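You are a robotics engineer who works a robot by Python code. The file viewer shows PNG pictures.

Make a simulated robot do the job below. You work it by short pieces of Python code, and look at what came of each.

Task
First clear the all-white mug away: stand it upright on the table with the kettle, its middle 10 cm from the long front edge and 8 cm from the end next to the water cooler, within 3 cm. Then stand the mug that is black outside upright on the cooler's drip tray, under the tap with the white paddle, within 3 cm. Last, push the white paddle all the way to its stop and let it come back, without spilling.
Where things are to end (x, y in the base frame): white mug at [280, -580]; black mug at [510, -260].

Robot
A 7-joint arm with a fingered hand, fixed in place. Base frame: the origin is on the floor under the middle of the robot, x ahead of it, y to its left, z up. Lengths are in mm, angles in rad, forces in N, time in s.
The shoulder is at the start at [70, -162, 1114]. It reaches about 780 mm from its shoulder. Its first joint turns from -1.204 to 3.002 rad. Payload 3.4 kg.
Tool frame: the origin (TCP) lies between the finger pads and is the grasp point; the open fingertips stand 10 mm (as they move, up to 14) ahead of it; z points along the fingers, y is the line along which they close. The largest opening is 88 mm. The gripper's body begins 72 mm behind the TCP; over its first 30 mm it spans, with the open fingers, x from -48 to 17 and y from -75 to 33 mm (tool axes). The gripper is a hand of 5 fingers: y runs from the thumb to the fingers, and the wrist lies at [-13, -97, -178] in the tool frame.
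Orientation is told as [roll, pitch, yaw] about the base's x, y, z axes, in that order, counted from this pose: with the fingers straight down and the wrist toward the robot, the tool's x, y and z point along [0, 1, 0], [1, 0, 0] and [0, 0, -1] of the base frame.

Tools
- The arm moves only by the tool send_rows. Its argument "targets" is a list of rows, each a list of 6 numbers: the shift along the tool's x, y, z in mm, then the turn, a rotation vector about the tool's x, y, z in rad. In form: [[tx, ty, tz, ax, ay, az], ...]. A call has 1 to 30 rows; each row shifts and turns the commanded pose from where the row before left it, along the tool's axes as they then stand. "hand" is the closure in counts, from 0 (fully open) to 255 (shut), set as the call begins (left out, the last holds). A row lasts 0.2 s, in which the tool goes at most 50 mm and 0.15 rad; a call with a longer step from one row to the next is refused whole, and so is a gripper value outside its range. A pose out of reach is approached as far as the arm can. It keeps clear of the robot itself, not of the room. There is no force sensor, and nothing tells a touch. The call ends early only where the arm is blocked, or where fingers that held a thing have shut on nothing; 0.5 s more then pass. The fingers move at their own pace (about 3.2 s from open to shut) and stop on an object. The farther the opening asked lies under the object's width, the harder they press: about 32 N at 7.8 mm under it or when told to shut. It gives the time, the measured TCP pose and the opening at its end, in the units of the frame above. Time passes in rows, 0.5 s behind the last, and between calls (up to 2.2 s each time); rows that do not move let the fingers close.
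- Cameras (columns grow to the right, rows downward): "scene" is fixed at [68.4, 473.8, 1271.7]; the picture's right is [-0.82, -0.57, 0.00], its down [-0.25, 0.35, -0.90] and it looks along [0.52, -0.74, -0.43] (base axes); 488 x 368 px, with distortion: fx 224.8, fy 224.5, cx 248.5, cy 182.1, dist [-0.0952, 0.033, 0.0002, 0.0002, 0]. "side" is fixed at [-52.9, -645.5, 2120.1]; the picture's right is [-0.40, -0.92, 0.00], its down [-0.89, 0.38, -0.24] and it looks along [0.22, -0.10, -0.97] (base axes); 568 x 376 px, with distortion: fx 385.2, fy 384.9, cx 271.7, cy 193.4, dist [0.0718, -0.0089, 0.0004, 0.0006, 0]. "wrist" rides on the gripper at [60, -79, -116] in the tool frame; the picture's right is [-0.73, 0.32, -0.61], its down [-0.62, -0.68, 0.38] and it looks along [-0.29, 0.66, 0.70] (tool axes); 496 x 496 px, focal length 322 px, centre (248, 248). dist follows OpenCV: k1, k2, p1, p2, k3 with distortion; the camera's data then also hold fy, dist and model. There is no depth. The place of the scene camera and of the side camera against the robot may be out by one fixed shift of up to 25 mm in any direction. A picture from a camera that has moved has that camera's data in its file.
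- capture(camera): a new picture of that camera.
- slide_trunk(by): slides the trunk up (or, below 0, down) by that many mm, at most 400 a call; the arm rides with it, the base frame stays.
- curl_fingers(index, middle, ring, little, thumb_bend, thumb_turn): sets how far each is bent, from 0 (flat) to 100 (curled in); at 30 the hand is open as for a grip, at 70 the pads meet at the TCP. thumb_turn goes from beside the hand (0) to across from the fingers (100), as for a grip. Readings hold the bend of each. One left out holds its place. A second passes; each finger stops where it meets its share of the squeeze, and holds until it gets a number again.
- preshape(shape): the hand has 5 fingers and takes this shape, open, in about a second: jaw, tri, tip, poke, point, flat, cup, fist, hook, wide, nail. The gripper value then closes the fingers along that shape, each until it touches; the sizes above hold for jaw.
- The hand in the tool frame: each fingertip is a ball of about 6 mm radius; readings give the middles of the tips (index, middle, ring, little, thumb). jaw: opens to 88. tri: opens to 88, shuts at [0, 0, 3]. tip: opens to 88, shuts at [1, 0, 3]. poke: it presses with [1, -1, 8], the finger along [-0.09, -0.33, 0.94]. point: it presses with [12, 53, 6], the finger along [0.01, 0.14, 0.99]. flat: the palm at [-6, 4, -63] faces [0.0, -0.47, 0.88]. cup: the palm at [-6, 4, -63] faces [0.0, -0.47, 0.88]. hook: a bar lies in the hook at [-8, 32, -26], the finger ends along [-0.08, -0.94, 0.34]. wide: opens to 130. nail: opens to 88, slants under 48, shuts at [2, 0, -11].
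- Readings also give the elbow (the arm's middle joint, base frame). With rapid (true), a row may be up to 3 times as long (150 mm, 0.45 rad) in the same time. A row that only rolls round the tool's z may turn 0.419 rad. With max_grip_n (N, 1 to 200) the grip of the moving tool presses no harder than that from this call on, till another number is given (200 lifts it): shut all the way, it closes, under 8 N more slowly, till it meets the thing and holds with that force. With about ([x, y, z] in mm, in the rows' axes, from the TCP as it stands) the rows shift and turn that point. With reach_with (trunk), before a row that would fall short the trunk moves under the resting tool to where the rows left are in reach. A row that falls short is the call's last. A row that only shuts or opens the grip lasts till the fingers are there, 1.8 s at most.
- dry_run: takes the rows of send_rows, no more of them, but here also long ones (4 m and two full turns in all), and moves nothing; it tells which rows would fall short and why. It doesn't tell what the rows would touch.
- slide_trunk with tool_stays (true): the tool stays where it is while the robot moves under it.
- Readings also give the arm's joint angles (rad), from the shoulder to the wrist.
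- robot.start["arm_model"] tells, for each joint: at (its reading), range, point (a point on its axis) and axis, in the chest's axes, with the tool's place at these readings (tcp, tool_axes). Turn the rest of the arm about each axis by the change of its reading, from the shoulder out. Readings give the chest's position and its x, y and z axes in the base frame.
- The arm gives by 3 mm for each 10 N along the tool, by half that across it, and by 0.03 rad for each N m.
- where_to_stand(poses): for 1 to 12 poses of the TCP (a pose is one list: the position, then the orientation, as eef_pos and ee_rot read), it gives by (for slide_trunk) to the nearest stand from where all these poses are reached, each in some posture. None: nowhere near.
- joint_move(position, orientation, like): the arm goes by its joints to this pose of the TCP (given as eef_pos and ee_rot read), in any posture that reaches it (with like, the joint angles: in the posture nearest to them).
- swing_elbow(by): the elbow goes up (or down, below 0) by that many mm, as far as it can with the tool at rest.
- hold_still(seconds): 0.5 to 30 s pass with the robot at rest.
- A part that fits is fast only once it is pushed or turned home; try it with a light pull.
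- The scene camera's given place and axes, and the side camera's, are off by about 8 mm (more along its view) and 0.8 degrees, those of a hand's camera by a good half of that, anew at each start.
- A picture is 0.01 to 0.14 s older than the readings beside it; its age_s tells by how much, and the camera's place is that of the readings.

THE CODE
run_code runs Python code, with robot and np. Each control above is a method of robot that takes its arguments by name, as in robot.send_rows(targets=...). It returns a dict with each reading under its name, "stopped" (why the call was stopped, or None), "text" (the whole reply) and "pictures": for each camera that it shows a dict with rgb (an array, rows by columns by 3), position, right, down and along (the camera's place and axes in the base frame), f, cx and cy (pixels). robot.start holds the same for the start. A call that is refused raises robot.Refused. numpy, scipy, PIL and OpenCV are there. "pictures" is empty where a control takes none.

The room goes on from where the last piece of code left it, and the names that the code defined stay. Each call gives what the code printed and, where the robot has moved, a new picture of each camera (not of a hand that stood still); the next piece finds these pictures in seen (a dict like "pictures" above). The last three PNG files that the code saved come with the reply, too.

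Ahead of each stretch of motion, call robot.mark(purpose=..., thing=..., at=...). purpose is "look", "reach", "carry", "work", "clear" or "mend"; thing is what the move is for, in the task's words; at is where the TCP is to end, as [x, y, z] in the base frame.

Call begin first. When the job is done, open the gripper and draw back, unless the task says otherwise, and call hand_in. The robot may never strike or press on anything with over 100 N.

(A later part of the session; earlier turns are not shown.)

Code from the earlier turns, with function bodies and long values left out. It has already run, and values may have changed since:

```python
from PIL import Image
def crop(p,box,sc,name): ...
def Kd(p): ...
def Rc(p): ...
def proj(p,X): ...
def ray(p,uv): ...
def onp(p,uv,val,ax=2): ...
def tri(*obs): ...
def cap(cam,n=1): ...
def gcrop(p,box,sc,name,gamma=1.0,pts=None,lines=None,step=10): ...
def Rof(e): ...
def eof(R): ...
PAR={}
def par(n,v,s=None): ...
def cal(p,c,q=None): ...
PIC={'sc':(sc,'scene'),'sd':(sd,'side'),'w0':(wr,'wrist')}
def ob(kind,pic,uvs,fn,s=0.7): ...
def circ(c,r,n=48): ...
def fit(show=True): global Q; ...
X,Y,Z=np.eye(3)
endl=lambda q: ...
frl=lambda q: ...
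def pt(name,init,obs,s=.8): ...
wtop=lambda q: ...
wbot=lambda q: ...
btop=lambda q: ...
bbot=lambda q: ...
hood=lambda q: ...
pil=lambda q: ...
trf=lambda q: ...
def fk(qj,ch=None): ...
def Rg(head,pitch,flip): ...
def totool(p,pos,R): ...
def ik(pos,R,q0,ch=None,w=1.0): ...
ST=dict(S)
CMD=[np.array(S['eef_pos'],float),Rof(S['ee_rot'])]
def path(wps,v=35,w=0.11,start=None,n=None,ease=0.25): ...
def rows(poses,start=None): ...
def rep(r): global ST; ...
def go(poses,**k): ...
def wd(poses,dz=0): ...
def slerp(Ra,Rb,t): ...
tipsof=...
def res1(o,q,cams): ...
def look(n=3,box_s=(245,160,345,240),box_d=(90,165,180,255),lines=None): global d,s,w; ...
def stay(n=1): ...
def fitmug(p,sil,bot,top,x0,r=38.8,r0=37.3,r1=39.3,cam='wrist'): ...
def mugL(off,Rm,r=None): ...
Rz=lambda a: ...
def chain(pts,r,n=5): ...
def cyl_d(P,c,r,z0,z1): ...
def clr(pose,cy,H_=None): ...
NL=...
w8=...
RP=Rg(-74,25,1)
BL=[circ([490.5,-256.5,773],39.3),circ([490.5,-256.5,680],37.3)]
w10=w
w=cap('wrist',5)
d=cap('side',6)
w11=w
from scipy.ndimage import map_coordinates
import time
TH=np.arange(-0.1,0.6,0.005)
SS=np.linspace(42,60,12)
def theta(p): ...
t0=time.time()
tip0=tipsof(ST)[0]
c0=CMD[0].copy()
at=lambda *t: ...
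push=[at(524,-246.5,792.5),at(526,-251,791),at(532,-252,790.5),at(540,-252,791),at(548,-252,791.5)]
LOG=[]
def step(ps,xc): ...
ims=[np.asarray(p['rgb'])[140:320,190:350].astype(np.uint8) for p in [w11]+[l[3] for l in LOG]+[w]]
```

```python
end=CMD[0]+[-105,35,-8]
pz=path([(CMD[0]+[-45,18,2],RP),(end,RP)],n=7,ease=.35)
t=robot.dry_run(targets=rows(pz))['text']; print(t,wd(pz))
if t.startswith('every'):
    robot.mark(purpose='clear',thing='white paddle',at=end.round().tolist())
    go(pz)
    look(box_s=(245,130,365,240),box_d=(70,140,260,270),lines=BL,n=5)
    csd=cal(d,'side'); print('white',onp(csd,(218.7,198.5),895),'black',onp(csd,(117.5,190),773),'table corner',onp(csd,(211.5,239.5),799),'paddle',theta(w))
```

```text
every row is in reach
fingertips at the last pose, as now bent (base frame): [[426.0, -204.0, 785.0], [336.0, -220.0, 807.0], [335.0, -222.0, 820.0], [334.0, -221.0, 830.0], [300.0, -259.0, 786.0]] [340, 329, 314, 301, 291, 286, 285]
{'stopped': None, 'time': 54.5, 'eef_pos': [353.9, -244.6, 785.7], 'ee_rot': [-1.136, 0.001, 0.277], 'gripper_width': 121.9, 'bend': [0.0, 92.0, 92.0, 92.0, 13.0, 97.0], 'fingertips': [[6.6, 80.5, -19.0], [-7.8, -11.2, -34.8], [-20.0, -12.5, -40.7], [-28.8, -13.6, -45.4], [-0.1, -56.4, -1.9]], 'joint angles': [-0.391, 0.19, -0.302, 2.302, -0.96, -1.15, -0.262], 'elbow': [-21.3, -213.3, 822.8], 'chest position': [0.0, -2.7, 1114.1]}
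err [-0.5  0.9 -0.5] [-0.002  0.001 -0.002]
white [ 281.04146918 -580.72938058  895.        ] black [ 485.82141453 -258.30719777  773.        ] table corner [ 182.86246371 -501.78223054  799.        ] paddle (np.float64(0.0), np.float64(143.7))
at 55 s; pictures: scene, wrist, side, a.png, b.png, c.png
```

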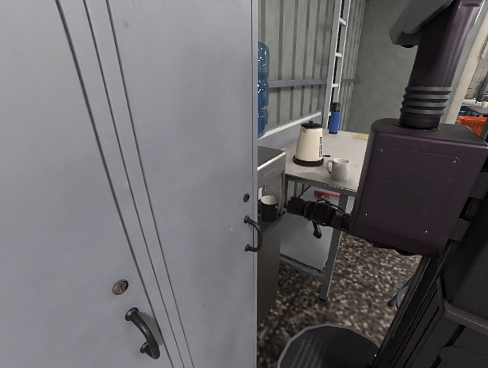

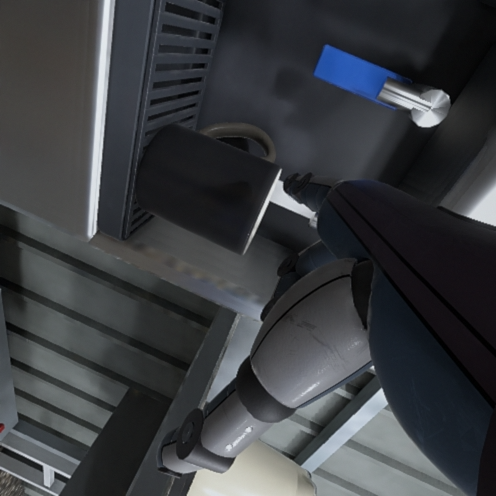

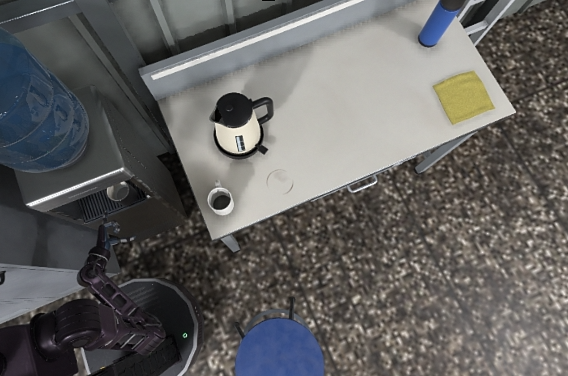

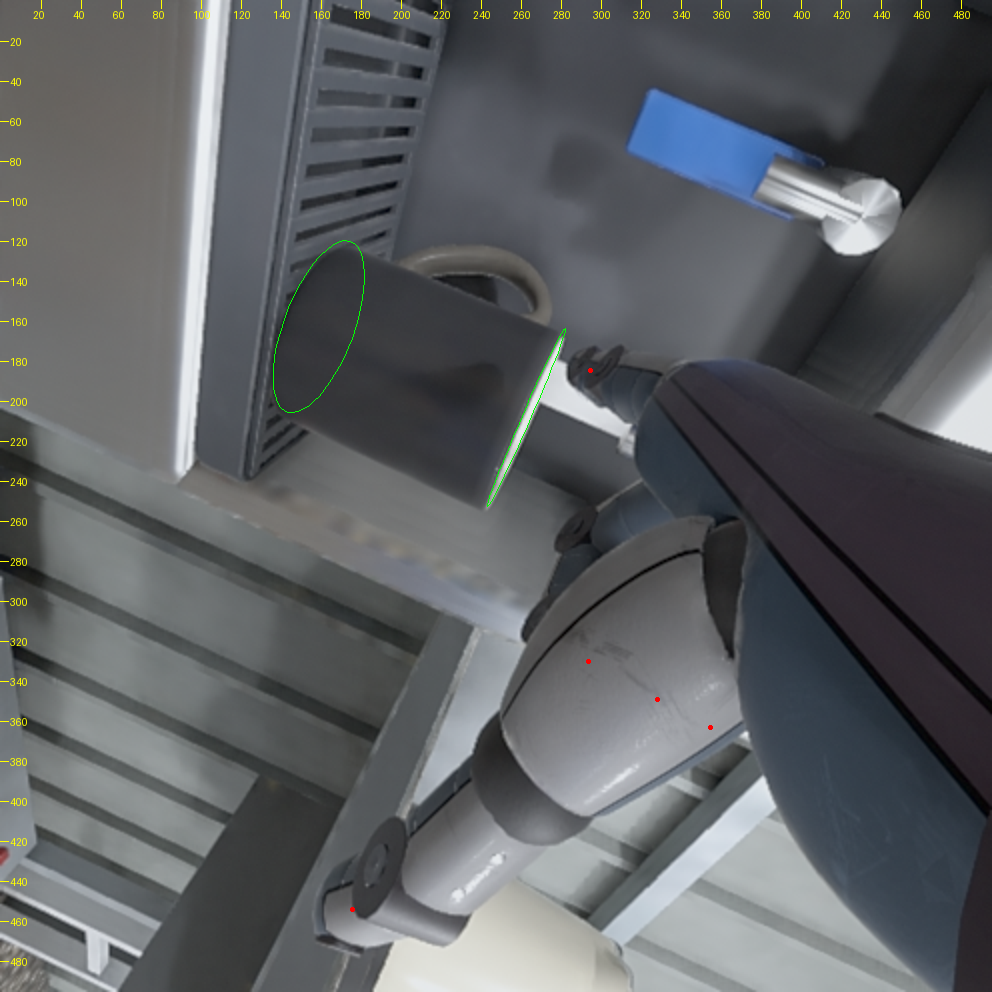

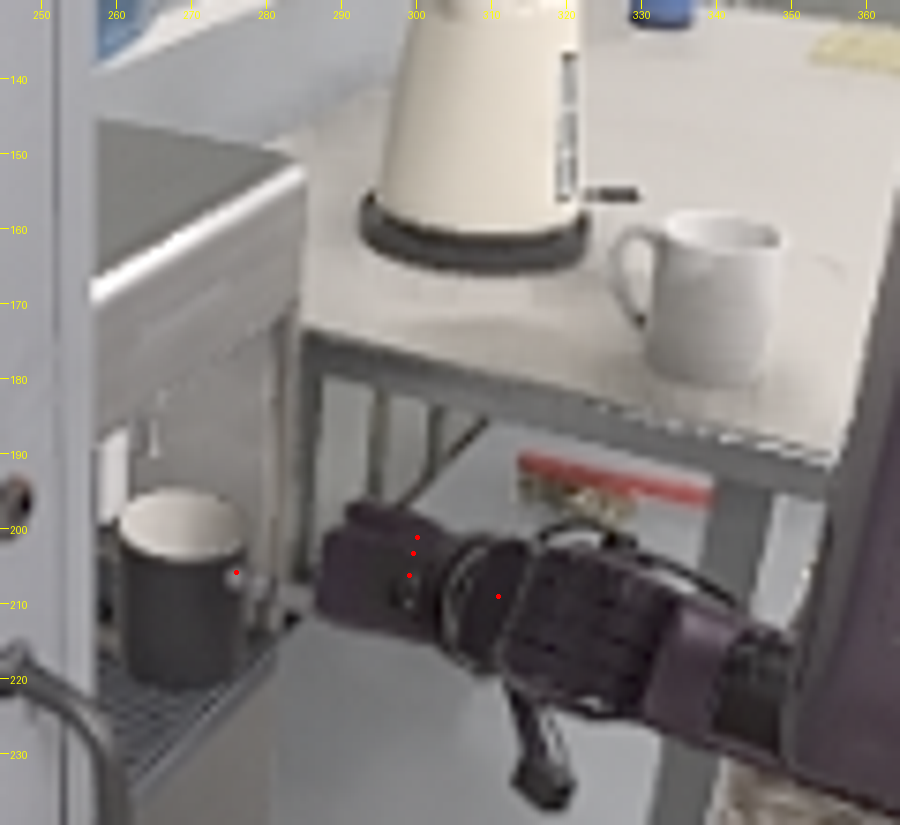

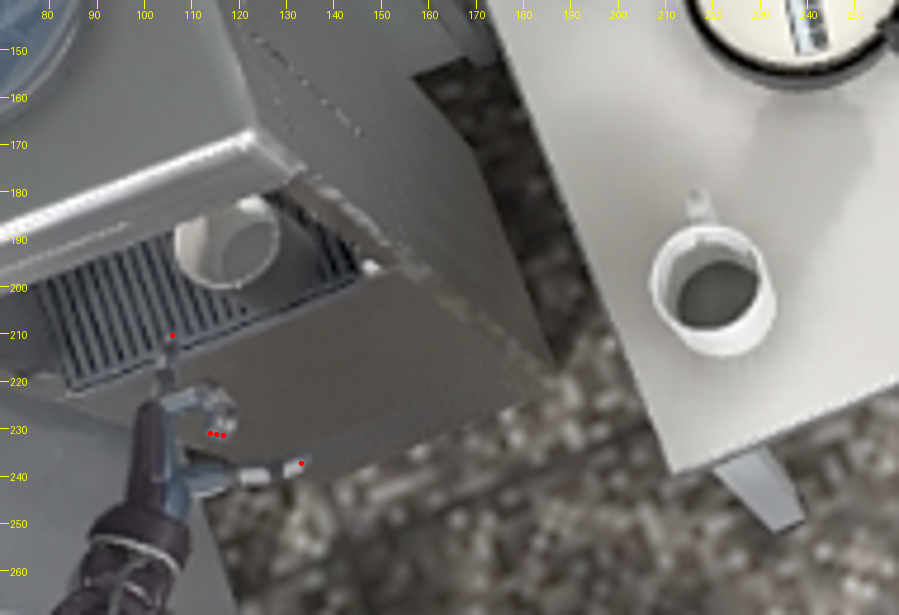

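```python
PIC['w10']=(w10,'wrist');PIC['w11']=(w11,'wrist');PIC['w8']=(w8,'wrist')
for n,v in dict(kx=490,ky=-257,kz=773).items(): par(n,v)
ktop=lambda q:([q['kx'],q['ky'],q['kz']],q['br1'])
ob('c','sd',[(106.4,190),(108.5,196),(116,200.5),(124,197.5),(128.5,189)],ktop,.5)
ob('c','sc',[(260.3,199),(267,194.6),(269,203.9),(277.3,199.5)],ktop,.5)
ob('c','w10',[(256,184),(213,282),(231,227)],ktop,1.5)
ob('c','w11',[(250,160),(187,305),(208,224),(225,250)],ktop,2)
ob('l','w8',[(357,398.5),(391,412.5)],lambda q:([q['spx'],q['spy'],0],Z),2)
PAR['spx'][1]=None;PAR['spy'][1]=None
fit(False); print({k:round(Q[k],1) for k in ('kx','ky','kz','spx','spy','tx','ty')}, np.hypot(Q['kx']-Q['spx'],Q['ky']-Q['spy']),np.hypot(Q['kx']-510,Q['ky']+260))
```

```text
{'kx': np.float64(488.3), 'ky': np.float64(-257.1), 'kz': np.float64(772.8), 'spx': np.float64(509.0), 'spy': np.float64(-254.0), 'tx': np.float64(181.6), 'ty': np.float64(-504.5)} 20.978523039682386 21.922705640874543
at 55 s; pictures: none, as the robot has not moved
```

```python
end=CMD[0]+[-35,0,-15]
robot.mark(purpose='clear',thing='white paddle',at=end.round().tolist())
go(path([(end,RP)],n=7,ease=.35),hand=0); print(tipsof(ST).round())
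```

```text
{'stopped': None, 'time': 56.2, 'eef_pos': [319.6, -246.8, 769.8], 'ee_rot': [-1.136, 0.001, 0.277], 'gripper_width': 129.9, 'bend': [13.0, 15.0, 12.0, 0.0, 0.0, 100.0], 'fingertips': [[4.7, 69.6, -11.8], [-8.8, 70.5, -11.2], [-23.1, 71.6, -14.7], [-38.7, 65.4, -31.2], [1.0, -70.6, -12.8]], 'joint angles': [-0.527, 0.201, -0.304, 2.313, -1.051, -1.086, -0.147], 'elbow': [-59.6, -215.2, 835.3], 'chest position': [-0.2, -2.7, 1114.1]}
err [ 0.2 -1.3 -1.4] [-0.002  0.001 -0.002]
[[ 383. -216.  770.]
 [ 386. -221.  782.]
 [ 388. -224.  797.]
 [ 379. -217.  818.]
 [ 248. -255.  774.]]
at 56 s; pictures: scene, wrist, side
```

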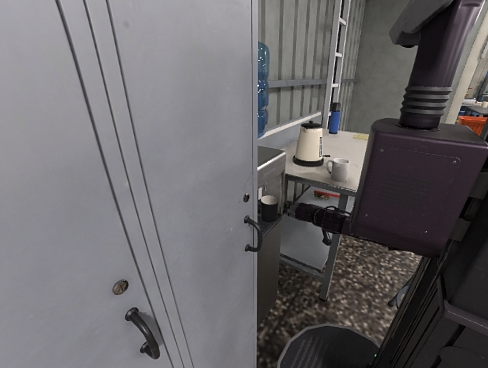

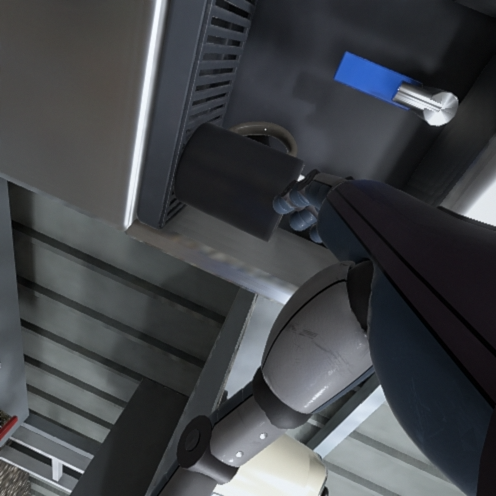

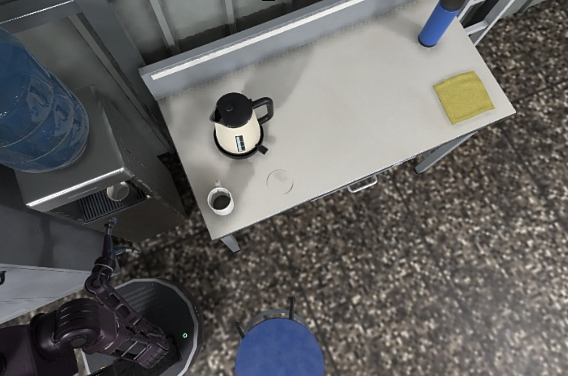

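Request:
hand_in()

```text
Handed in.
```

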